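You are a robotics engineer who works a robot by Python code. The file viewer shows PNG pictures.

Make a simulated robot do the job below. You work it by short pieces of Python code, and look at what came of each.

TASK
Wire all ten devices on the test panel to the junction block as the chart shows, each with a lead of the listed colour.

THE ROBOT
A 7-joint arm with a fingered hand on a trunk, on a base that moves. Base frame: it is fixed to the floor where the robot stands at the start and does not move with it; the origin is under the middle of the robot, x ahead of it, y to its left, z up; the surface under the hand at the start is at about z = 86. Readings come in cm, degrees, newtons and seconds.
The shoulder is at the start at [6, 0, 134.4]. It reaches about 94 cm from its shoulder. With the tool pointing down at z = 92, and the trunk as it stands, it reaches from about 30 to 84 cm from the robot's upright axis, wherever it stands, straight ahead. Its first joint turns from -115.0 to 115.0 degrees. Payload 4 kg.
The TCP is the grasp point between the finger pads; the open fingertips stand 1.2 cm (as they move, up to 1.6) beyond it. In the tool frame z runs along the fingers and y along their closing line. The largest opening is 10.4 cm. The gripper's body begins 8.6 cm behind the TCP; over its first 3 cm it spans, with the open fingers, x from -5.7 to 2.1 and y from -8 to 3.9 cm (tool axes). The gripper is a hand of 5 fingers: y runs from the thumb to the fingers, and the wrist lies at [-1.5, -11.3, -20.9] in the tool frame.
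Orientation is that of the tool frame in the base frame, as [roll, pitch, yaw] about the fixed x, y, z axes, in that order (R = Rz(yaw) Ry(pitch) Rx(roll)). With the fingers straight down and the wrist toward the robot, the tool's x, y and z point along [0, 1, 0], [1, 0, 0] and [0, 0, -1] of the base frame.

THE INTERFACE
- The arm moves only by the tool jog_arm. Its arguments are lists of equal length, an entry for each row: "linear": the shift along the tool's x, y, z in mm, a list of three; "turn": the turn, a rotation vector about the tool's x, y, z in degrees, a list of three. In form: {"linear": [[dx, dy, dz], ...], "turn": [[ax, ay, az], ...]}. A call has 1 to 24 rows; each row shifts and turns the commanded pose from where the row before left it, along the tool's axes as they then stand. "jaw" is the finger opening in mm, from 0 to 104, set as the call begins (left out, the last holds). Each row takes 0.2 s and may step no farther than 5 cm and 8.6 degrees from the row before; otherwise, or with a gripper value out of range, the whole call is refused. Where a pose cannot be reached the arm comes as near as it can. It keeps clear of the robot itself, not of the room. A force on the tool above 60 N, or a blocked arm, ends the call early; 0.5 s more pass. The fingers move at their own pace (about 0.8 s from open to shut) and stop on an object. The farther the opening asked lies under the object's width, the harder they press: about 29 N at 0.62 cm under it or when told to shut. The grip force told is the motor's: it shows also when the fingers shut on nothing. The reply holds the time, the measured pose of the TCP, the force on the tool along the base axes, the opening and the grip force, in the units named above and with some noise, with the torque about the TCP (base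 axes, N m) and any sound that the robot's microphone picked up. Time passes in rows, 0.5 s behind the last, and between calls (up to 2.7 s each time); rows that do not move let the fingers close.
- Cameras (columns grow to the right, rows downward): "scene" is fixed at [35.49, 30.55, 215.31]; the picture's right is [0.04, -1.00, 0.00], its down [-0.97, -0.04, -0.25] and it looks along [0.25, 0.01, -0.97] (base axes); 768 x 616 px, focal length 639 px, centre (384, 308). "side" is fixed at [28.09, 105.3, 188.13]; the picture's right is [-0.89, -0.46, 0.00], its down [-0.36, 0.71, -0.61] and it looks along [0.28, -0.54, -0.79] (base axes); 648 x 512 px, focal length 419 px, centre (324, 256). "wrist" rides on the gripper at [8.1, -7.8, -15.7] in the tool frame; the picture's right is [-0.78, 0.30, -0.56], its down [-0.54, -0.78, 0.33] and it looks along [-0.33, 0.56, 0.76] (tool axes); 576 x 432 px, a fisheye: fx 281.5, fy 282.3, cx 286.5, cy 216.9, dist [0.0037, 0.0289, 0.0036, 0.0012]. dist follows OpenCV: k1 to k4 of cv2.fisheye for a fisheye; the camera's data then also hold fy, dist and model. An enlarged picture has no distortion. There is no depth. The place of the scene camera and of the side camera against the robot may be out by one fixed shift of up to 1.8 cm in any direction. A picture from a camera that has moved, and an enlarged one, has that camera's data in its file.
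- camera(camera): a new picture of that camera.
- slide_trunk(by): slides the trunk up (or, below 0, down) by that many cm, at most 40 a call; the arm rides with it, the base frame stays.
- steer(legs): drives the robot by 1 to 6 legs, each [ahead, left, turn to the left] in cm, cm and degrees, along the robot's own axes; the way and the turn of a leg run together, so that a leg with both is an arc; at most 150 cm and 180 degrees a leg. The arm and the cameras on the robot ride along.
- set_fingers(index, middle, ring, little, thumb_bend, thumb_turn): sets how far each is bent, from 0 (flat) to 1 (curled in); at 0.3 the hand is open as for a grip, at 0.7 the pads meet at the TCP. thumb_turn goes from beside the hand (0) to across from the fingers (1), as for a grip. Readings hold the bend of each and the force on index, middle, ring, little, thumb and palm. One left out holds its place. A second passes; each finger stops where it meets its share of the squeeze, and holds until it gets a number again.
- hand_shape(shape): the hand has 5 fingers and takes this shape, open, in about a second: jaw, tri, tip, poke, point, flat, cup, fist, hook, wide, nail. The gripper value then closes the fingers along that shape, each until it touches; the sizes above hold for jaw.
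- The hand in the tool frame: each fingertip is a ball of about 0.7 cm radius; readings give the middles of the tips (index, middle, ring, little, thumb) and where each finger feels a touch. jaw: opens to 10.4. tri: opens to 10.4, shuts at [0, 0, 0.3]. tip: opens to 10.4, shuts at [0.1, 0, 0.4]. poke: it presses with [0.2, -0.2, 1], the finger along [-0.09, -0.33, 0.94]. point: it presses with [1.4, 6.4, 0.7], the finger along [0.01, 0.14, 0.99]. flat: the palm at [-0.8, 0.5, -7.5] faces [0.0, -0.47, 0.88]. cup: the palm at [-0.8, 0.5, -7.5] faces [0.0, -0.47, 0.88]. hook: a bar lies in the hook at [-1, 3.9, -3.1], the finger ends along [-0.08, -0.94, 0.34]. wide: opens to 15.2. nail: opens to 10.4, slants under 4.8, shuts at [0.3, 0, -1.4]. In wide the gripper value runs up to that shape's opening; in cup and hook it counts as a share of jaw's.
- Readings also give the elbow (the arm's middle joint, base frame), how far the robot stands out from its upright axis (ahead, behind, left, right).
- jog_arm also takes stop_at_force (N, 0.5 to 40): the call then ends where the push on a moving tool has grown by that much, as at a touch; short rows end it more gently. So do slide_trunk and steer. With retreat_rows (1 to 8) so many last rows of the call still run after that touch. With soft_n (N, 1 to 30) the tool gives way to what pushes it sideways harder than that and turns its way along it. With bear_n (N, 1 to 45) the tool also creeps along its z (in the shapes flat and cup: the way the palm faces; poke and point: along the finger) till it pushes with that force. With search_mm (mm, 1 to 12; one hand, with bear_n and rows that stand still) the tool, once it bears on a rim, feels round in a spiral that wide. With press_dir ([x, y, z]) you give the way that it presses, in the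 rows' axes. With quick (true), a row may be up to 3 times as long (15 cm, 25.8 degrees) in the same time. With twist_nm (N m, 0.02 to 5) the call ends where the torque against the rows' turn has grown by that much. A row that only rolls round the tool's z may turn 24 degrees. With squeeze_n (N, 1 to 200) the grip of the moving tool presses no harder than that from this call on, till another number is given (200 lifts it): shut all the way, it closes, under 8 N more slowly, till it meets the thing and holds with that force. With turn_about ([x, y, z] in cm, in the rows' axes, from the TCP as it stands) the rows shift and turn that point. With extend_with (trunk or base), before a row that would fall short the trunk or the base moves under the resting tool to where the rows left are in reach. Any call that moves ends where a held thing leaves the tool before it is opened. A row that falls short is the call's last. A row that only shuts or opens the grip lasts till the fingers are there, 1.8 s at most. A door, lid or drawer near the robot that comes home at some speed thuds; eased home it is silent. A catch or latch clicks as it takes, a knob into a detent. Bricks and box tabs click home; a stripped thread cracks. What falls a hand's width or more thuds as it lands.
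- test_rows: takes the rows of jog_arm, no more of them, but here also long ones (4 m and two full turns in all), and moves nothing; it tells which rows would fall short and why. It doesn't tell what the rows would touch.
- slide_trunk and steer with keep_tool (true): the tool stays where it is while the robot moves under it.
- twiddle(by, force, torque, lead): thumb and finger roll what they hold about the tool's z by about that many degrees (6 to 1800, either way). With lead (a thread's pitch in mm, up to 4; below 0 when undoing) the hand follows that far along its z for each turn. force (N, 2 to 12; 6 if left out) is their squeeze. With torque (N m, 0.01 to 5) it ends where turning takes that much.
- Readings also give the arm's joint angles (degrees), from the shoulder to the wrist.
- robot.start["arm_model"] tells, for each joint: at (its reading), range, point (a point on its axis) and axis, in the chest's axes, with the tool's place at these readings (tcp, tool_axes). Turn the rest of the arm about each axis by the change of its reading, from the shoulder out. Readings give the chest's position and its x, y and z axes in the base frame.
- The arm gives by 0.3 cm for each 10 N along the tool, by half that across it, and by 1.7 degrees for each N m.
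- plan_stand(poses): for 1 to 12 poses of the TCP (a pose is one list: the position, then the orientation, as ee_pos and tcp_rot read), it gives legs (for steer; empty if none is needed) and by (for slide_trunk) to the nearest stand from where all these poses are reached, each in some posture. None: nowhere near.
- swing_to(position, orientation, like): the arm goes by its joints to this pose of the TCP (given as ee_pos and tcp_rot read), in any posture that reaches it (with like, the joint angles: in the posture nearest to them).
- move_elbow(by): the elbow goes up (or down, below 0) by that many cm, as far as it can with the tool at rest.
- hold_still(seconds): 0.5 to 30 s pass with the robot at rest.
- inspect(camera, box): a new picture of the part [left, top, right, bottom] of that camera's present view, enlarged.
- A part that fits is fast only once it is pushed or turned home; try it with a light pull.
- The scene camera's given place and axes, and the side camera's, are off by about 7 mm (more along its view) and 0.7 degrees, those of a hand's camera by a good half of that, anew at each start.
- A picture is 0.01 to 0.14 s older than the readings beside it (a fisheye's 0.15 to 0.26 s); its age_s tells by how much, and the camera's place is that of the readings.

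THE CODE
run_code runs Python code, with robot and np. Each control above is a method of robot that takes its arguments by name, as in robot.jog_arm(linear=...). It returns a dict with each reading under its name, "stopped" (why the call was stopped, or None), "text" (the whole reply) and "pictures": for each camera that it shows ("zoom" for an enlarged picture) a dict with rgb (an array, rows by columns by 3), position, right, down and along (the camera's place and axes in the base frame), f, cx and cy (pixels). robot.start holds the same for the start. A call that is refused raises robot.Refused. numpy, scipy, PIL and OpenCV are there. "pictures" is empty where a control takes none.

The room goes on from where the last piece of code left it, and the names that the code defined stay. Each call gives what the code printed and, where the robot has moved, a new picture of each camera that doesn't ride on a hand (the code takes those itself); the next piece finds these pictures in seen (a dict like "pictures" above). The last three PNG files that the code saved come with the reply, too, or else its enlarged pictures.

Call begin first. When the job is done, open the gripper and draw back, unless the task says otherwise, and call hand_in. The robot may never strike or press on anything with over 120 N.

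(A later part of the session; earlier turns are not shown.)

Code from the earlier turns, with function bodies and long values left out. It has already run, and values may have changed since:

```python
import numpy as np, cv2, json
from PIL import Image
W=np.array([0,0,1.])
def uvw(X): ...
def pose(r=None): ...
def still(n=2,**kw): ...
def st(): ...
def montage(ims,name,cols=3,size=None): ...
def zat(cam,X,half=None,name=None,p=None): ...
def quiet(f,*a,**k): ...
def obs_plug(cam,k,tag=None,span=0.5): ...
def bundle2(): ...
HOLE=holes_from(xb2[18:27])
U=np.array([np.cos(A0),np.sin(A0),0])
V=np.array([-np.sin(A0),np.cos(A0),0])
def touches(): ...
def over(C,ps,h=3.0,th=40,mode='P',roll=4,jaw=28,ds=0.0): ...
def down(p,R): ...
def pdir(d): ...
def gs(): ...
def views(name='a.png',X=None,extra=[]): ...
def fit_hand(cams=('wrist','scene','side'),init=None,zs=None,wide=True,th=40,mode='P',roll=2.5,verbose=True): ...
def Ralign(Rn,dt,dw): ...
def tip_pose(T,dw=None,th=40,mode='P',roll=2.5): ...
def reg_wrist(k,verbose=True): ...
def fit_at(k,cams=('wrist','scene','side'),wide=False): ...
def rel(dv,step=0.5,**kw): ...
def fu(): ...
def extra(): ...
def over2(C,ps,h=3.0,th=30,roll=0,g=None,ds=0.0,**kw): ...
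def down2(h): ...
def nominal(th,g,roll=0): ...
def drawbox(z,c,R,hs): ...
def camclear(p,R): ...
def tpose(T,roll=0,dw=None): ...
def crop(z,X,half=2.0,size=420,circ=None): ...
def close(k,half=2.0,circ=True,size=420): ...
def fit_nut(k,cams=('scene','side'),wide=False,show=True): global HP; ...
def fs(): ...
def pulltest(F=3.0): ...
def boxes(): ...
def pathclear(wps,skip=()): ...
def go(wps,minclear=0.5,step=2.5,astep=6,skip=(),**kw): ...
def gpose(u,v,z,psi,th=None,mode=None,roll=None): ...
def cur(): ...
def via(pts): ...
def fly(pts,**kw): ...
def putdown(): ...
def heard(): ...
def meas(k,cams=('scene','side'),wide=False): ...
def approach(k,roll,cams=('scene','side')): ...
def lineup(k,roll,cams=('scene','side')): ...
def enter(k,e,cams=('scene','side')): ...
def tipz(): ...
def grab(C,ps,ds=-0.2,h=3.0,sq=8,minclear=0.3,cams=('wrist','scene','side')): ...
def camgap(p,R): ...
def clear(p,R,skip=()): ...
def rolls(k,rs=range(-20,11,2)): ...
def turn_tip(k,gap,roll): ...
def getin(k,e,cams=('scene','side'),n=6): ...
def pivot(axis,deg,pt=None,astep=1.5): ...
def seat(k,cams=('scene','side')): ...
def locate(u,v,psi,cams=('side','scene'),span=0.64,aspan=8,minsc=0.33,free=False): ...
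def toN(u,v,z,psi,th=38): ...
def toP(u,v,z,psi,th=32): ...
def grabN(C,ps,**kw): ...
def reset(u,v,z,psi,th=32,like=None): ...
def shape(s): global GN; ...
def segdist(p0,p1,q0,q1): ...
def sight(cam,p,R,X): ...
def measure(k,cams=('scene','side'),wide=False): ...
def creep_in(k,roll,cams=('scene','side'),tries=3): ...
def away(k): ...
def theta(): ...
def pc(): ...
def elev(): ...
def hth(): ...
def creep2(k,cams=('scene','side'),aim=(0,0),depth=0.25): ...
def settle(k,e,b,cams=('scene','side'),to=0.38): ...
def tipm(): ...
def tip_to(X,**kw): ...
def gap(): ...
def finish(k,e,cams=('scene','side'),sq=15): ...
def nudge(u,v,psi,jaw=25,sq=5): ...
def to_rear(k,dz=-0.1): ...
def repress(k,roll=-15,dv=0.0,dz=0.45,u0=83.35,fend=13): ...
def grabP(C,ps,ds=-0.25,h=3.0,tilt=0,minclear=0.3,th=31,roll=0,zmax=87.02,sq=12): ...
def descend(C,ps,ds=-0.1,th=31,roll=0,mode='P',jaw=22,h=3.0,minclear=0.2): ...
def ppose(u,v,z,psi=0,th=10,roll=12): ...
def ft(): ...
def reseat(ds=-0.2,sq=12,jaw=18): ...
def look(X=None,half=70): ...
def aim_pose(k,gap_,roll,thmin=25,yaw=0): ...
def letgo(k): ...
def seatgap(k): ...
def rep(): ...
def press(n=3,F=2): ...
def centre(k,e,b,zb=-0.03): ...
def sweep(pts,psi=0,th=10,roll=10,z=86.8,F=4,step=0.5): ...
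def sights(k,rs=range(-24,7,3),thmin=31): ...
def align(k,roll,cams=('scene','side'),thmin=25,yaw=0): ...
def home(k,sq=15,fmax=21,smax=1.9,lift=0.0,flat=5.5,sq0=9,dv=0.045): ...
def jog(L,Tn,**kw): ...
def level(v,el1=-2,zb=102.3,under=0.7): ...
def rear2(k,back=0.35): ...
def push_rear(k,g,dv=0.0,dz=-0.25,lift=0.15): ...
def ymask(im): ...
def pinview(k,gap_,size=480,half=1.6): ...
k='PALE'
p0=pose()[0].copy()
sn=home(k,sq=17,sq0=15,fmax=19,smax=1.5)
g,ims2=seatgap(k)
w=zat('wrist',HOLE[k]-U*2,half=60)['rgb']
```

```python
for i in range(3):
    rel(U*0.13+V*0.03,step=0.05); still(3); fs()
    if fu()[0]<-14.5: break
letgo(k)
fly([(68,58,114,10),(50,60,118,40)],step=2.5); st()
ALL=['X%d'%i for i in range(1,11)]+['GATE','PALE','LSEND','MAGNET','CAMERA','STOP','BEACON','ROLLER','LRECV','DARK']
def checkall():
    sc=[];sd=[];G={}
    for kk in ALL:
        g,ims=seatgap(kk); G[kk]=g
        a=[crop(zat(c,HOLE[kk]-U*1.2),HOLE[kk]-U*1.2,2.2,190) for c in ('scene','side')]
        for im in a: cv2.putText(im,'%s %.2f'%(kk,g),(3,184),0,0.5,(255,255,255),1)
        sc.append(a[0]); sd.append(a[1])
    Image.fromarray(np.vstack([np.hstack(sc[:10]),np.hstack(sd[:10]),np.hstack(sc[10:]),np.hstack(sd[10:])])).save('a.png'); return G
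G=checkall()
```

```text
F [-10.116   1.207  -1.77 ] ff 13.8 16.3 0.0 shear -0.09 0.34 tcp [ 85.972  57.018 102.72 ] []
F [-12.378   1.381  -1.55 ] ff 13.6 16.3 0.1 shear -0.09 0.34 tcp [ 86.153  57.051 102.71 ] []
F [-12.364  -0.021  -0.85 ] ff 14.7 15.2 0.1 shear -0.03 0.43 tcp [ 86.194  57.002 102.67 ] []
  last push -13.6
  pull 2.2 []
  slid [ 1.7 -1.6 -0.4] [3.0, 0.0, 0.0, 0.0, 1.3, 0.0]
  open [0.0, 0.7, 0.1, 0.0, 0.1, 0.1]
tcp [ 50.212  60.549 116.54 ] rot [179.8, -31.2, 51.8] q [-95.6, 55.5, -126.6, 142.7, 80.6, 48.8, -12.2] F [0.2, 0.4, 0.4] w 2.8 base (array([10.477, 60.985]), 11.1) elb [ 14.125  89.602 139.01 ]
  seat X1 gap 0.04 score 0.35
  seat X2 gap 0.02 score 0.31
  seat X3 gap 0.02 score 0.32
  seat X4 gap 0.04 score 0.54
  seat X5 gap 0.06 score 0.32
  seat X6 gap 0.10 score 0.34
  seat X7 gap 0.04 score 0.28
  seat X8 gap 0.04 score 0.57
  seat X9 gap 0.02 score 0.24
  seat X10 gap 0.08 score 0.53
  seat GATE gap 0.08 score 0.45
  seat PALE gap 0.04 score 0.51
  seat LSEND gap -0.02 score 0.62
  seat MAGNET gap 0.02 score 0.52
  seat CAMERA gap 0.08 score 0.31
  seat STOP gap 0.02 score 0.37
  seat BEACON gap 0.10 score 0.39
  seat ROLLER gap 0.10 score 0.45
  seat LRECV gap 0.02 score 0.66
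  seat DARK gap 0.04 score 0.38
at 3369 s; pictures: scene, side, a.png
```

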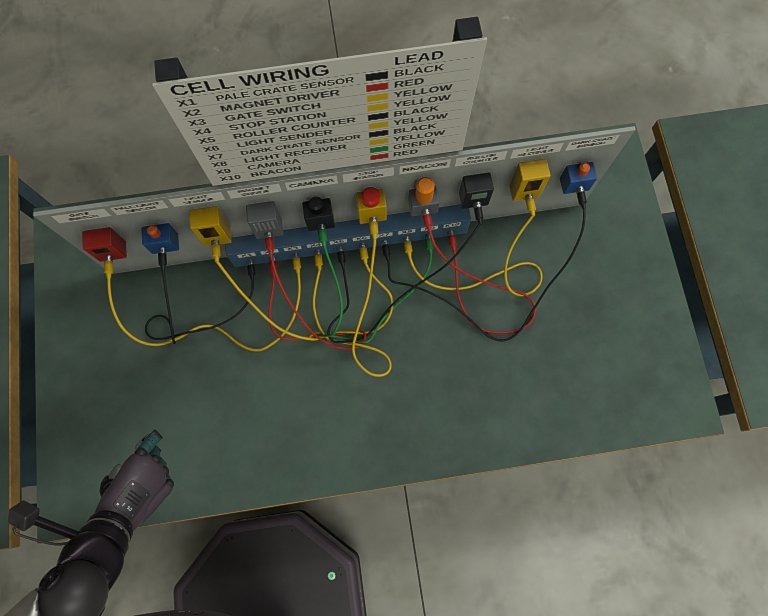

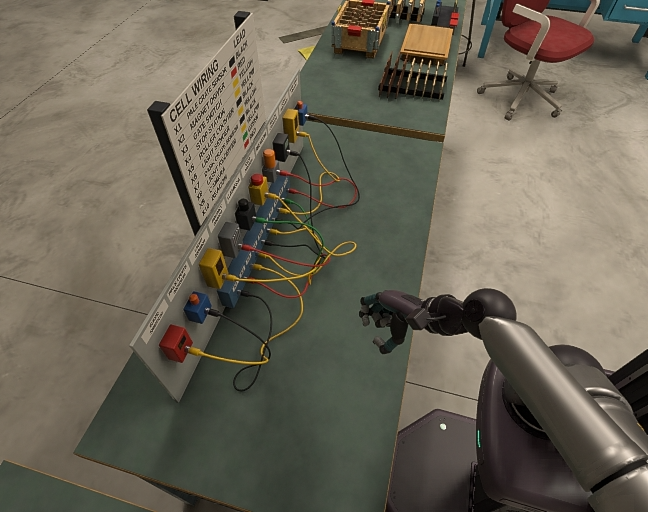

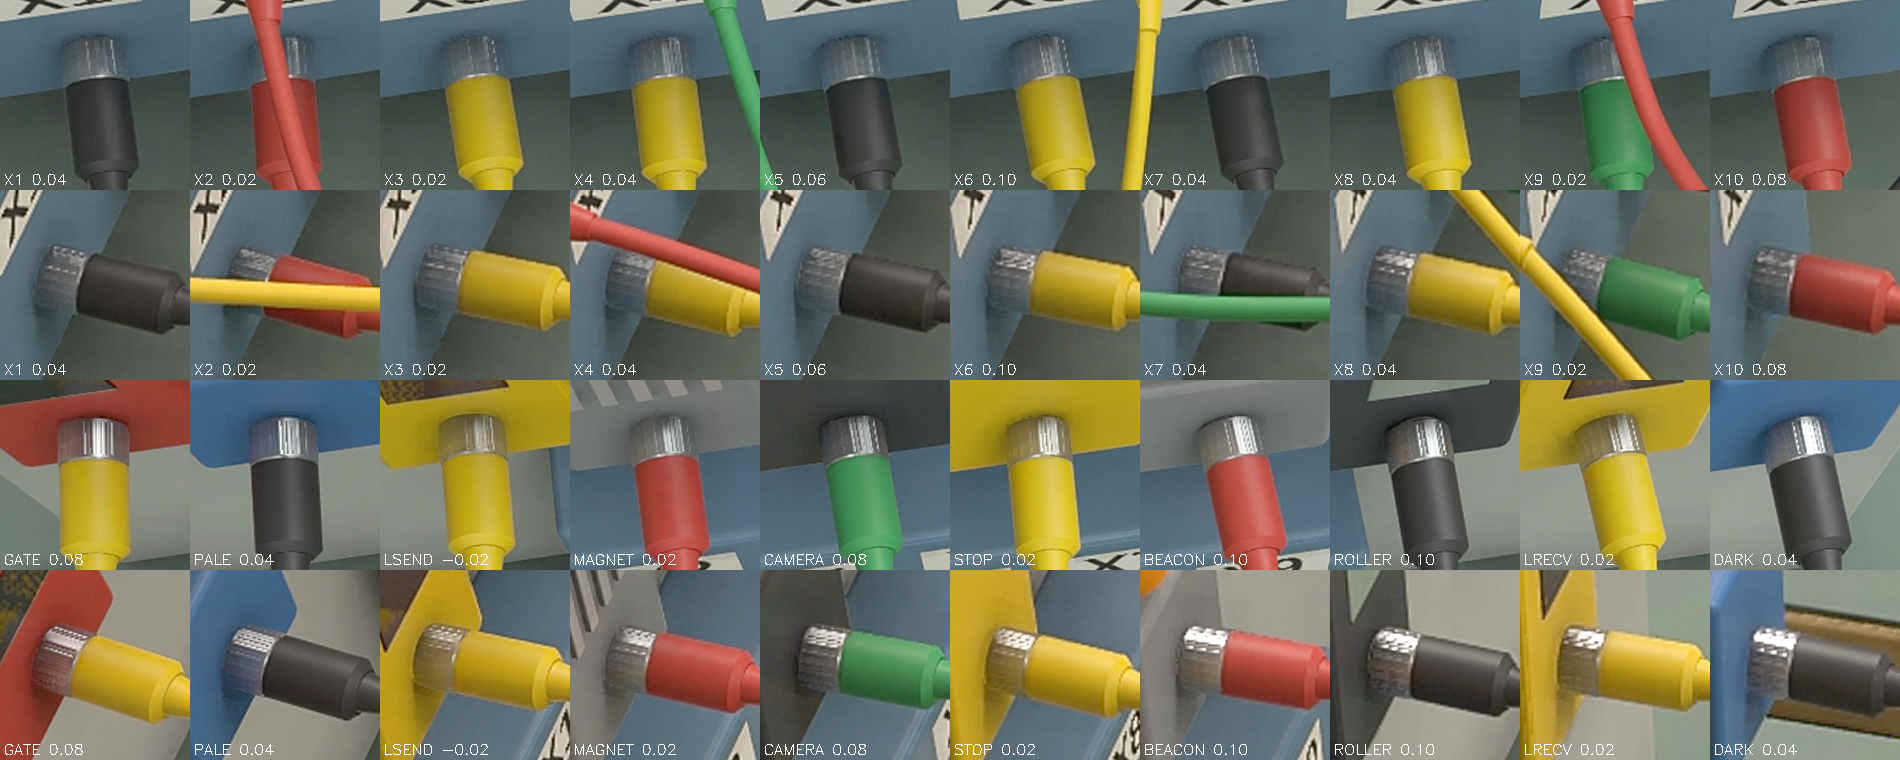

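```python
r=robot.hold_still(seconds=10)
print(r['text'][:800])
G=checkall()
print(G)
```

```text
t: 3379.1
ee_pos: [36.83, 69.51, 116.55]
tcp_rot: [179.8, -31.2, 51.8]
wrist_force: [0.1, 0.2, -0.3]
mean force: [0.02, -0.02, -0.07]
ft_torque: [0.01, 0.02, 0.0]
gripper_width: 2.8
finger_force: 0.0
shape: nail
bend: [0.71, 0.93, 0.95, 0.96, 0.5, 1.0]
finger forces: [0.0, 0.0, 0.0, 0.0, 0.0, 0.0]
fingertips: [[0.27, 2.11, -1.34], [-0.89, -0.34, -4.67], [-2.48, -0.68, -5.62], [-3.56, -0.78, -6.29], [0.22, -2.28, -1.44]]
joint angles: [-95.6, 55.5, -126.6, 142.7, 80.6, 48.8, -12.2]
elbow: [-4.43, 90.6, 139.01]
trunk travel left (down, up): [-77.3, 21.7]
robot x, y, heading: [-2.17, 61.84, 11.1]
stands out: [43.1, 27.6, 36.8, 27.6]
chest position: [-2.18, 62.21, 119.23]
chest axes: [[0.9811, 0.1936, -0.0004], [-0.1936, 0.9811, -0.0015], [0.0001, 0.0015, 1.0]]
  seat X1 gap 0.04 score 0.35
  seat X2 gap 0.02 score 0.31
  seat X3 gap 0.02 score 0.31
  seat X4 gap 0.04 score 0.54
  seat X5 gap 0.06 score 0.32
  seat X6 gap 0.08 score 0.34
  seat X7 gap 0.04 score 0.28
  seat X8 gap 0.04 score 0.57
  seat X9 gap 0.02 score 0.24
  seat X10 gap 0.08 score 0.53
  seat GATE gap 0.08 score 0.45
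  seat PALE gap 0.04 score 0.51
  seat LSEND gap -0.02 score 0.62
  seat MAGNET gap 0.02 score 0.52
  seat CAMERA gap 0.08 score 0.32
  seat STOP gap 0.02 score 0.37
  seat BEACON gap 0.10 score 0.39
  seat ROLLER gap 0.10 score 0.45
  seat LRECV gap 0.02 score 0.66
  seat DARK gap 0.04 score 0.37
{'X1': 0.04, 'X2': 0.02, 'X3': 0.02, 'X4': 0.04, 'X5': 0.06, 'X6': 0.08, 'X7': 0.04, 'X8': 0.04, 'X9': 0.02, 'X10': 0.08, 'GATE': 0.08, 'PALE': 0.04, 'LSEND': -0.02, 'MAGNET': 0.02, 'CAMERA': 0.08, 'STOP': 0.02, 'BEACON': 0.1, 'ROLLER': 0.1, 'LRECV': 0.02, 'DARK': 0.04}
at 3379 s; pictures: scene, side, a.png
```

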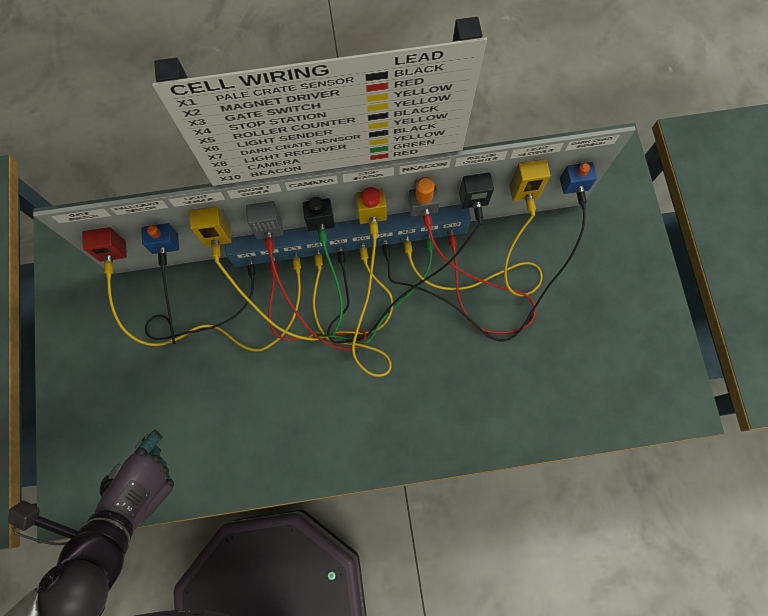

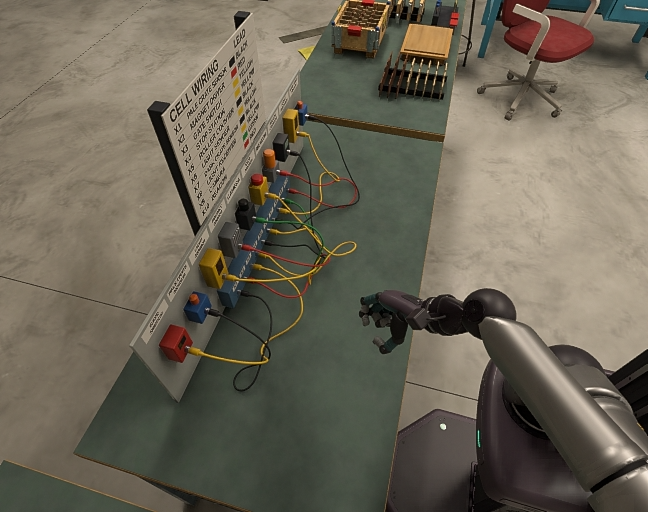

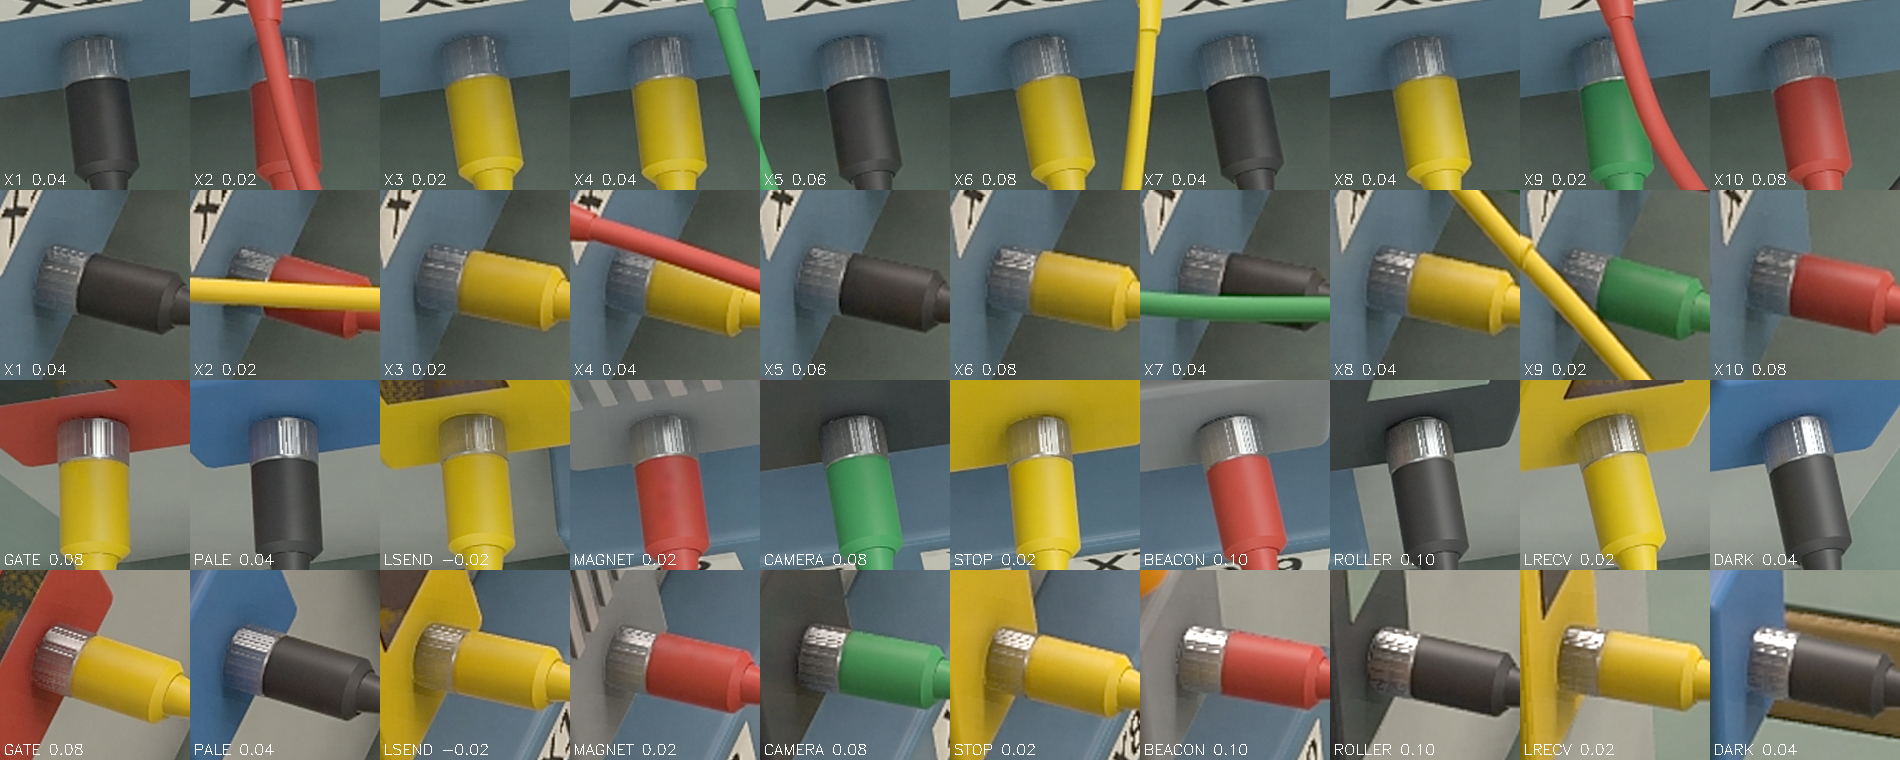

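```python
r=robot.jog_arm(linear=[[0,0,0]]*5,turn=[[0,0,0]]*5,jaw=90)
print(r['text'][:500])
a=robot.inspect(camera='scene',box=[235,215,415,385])['pictures']['zoom']['rgb']
b=robot.inspect(camera='scene',box=[140,30,500,230])['pictures']['zoom']['rgb']
c=robot.inspect(camera='side',box=[215,170,375,310])['pictures']['zoom']['rgb']
Image.fromarray(a).resize((a.shape[1]*3//2,a.shape[0]*3//2),Image.LANCZOS).save('a.png'); Image.fromarray(b).save('b.png'); Image.fromarray(c).resize((c.shape[1]*3//2,c.shape[0]*3//2),Image.LANCZOS).save('c.png')
```

```text
t: 3380.8
ee_pos: [36.83, 69.51, 116.55]
tcp_rot: [179.8, -31.2, 51.8]
wrist_force: [0.3, 0.3, 0.1]
mean force: [-0.07, 0.17, 0.07]
ft_torque: [-0.02, -0.01, 0.0]
gripper_width: 9.04
finger_force: 0.1
shape: nail
bend: [0.34, 0.93, 0.95, 0.96, 0.36, 0.98]
finger forces: [0.1, 0.0, 0.0, 0.0, 0.0, 0.1]
fingertips: [[0.0, 5.19, 0.41], [-0.89, -0.34, -4.67], [-2.48, -0.68, -5.62], [-3.56, -0.78, -6.29], [-0.02, -5.27, 0.28]]
joint angles: [-95.6, 55.5, -126.6, 142.7, 80.6, 48.8, -12.2]
elbow: [-4.43
at 3381 s; pictures: scene, side, a.png, b.png, c.png
```

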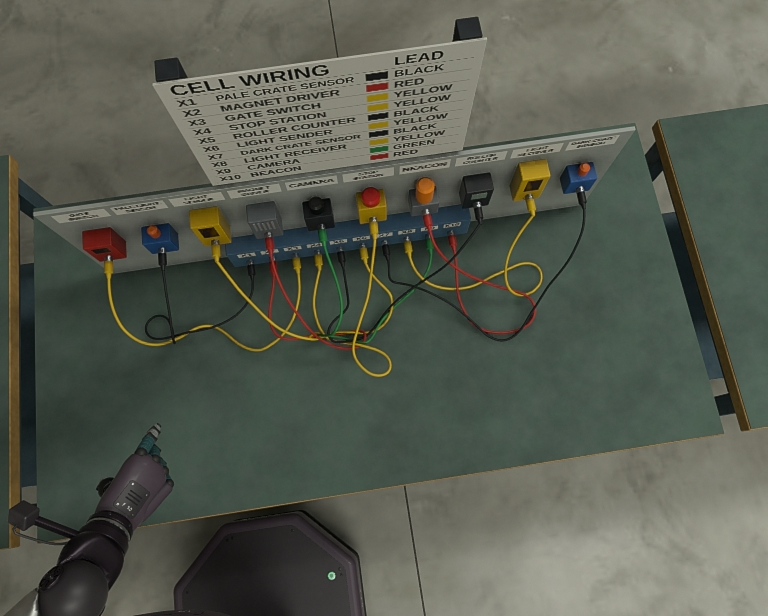

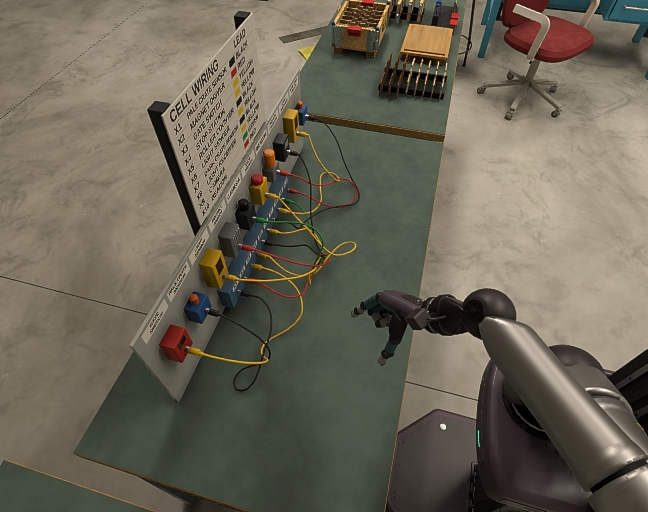

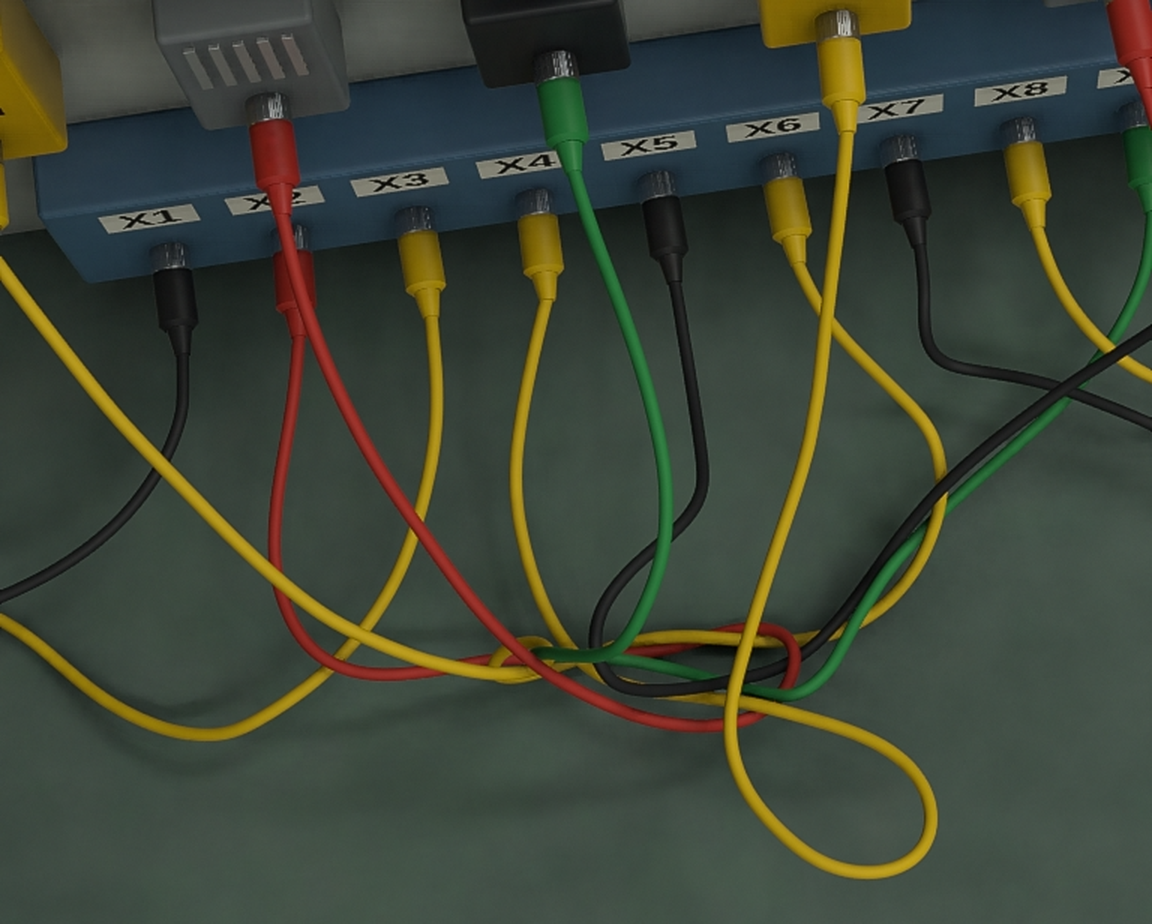

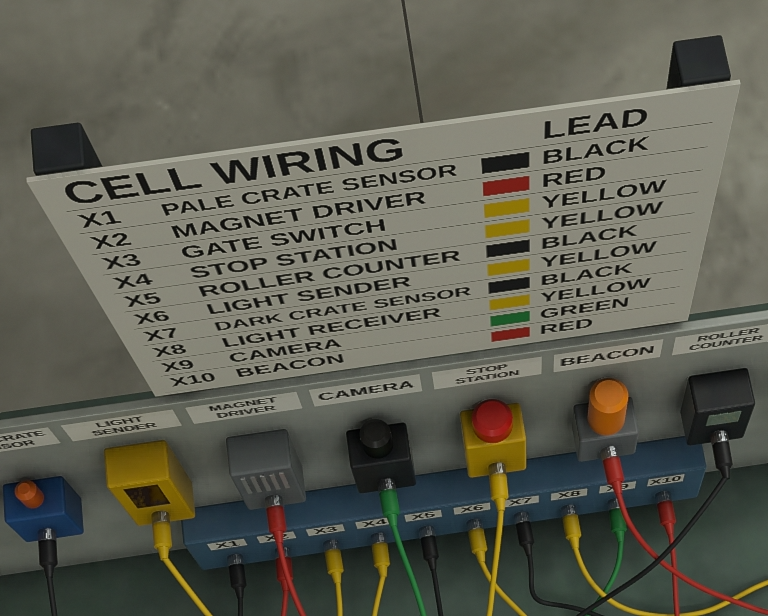

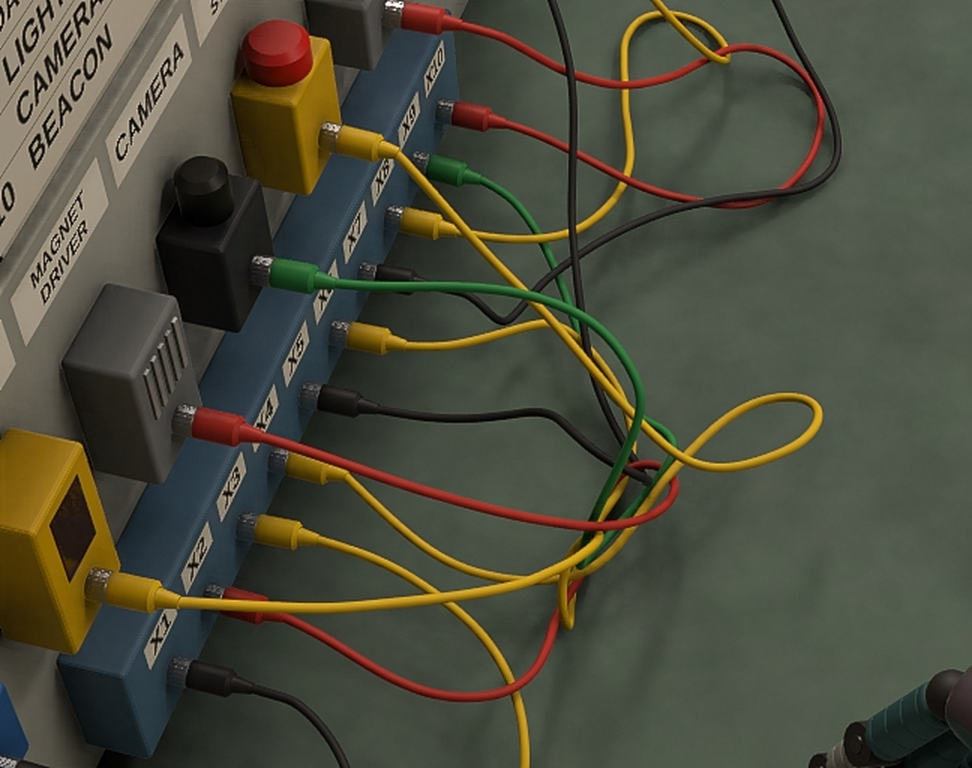

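```python
a=robot.inspect(camera='scene',box=[300,315,375,360])['pictures']['zoom']['rgb']
c=robot.inspect(camera='side',box=[290,235,345,285])['pictures']['zoom']['rgb']
Image.fromarray(a).resize((a.shape[1]*2,a.shape[0]*2),Image.LANCZOS).save('a.png'); Image.fromarray(c).resize((c.shape[1]*2,c.shape[0]*2),Image.LANCZOS).save('c.png')
```

```text
at 3381 s; pictures: a.png, c.png
```

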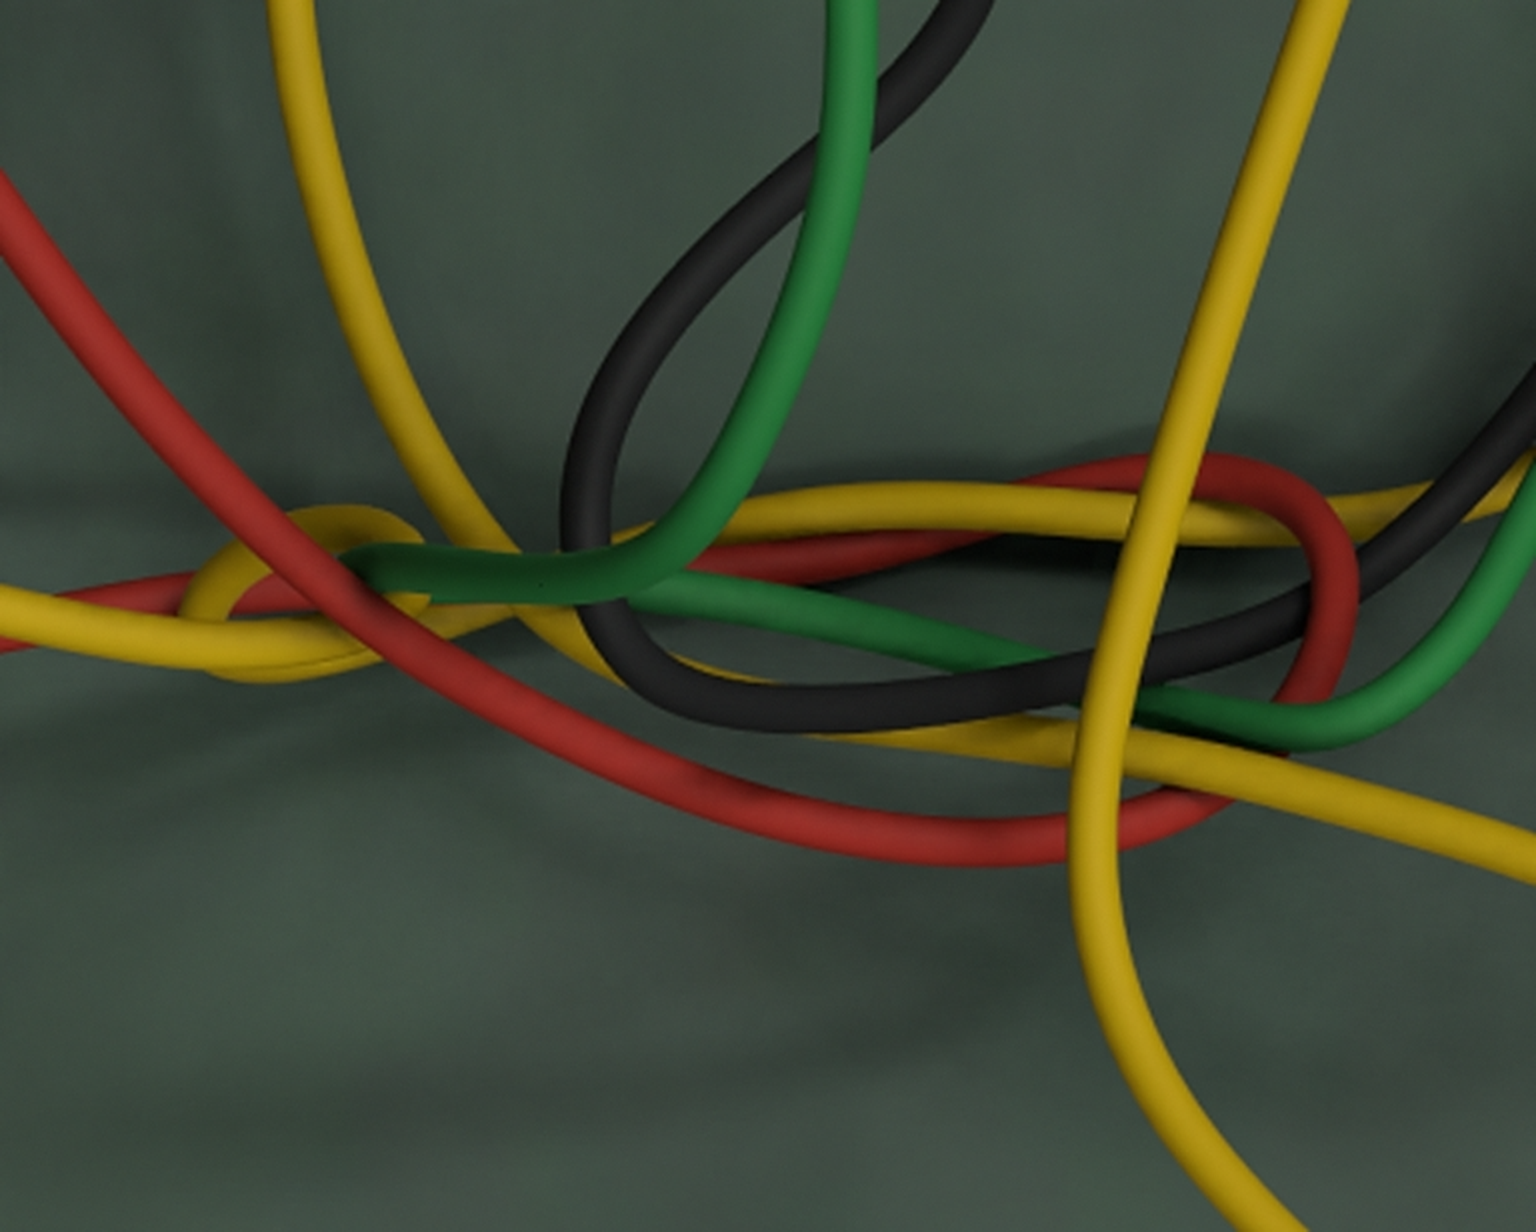

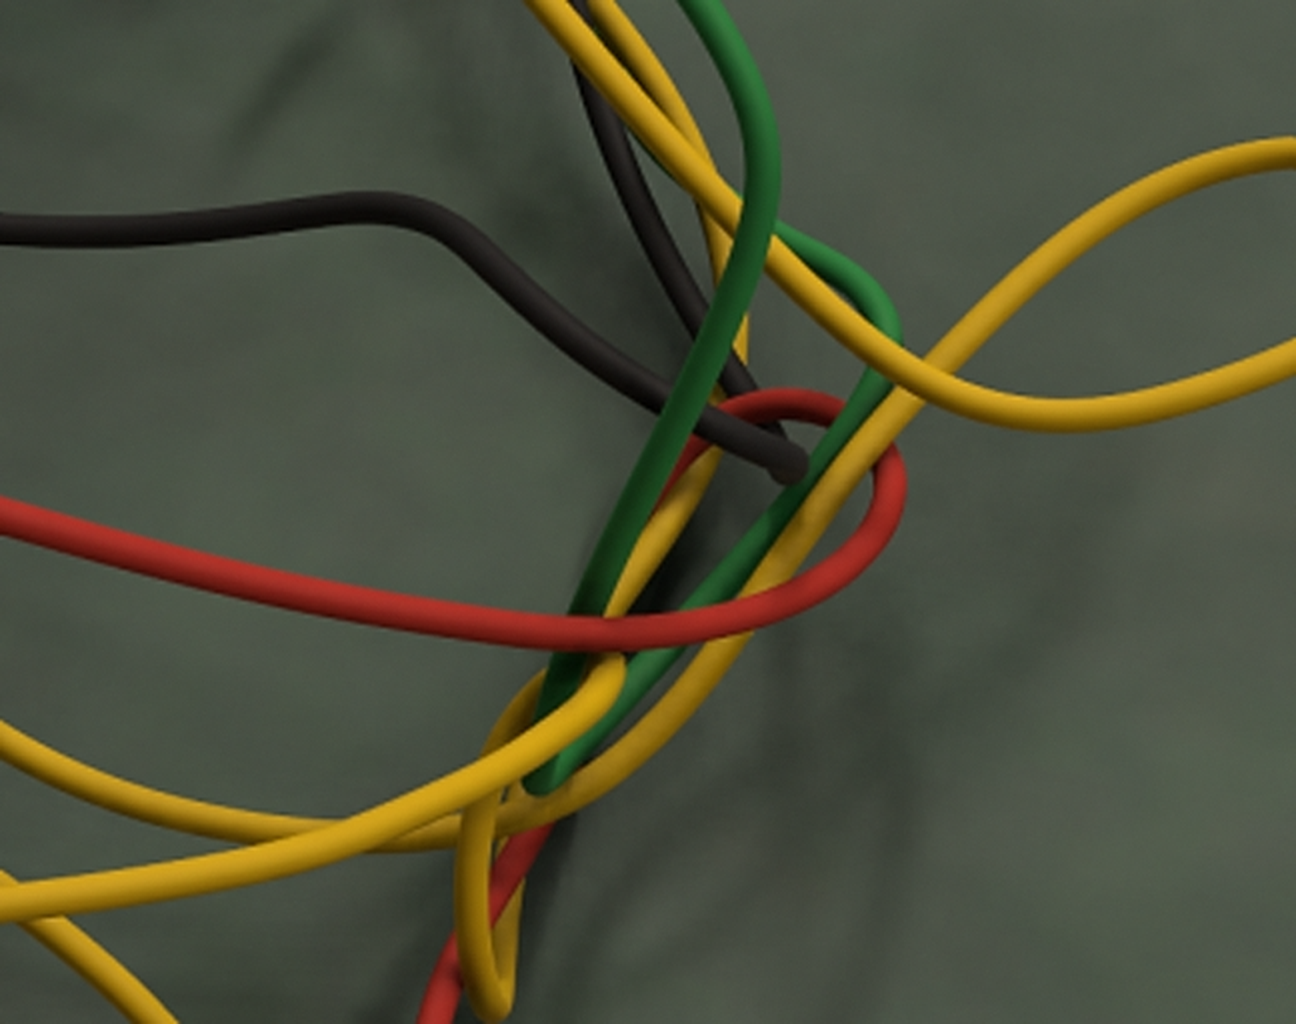

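Request:
hand_in()

```text
Handed in.
```

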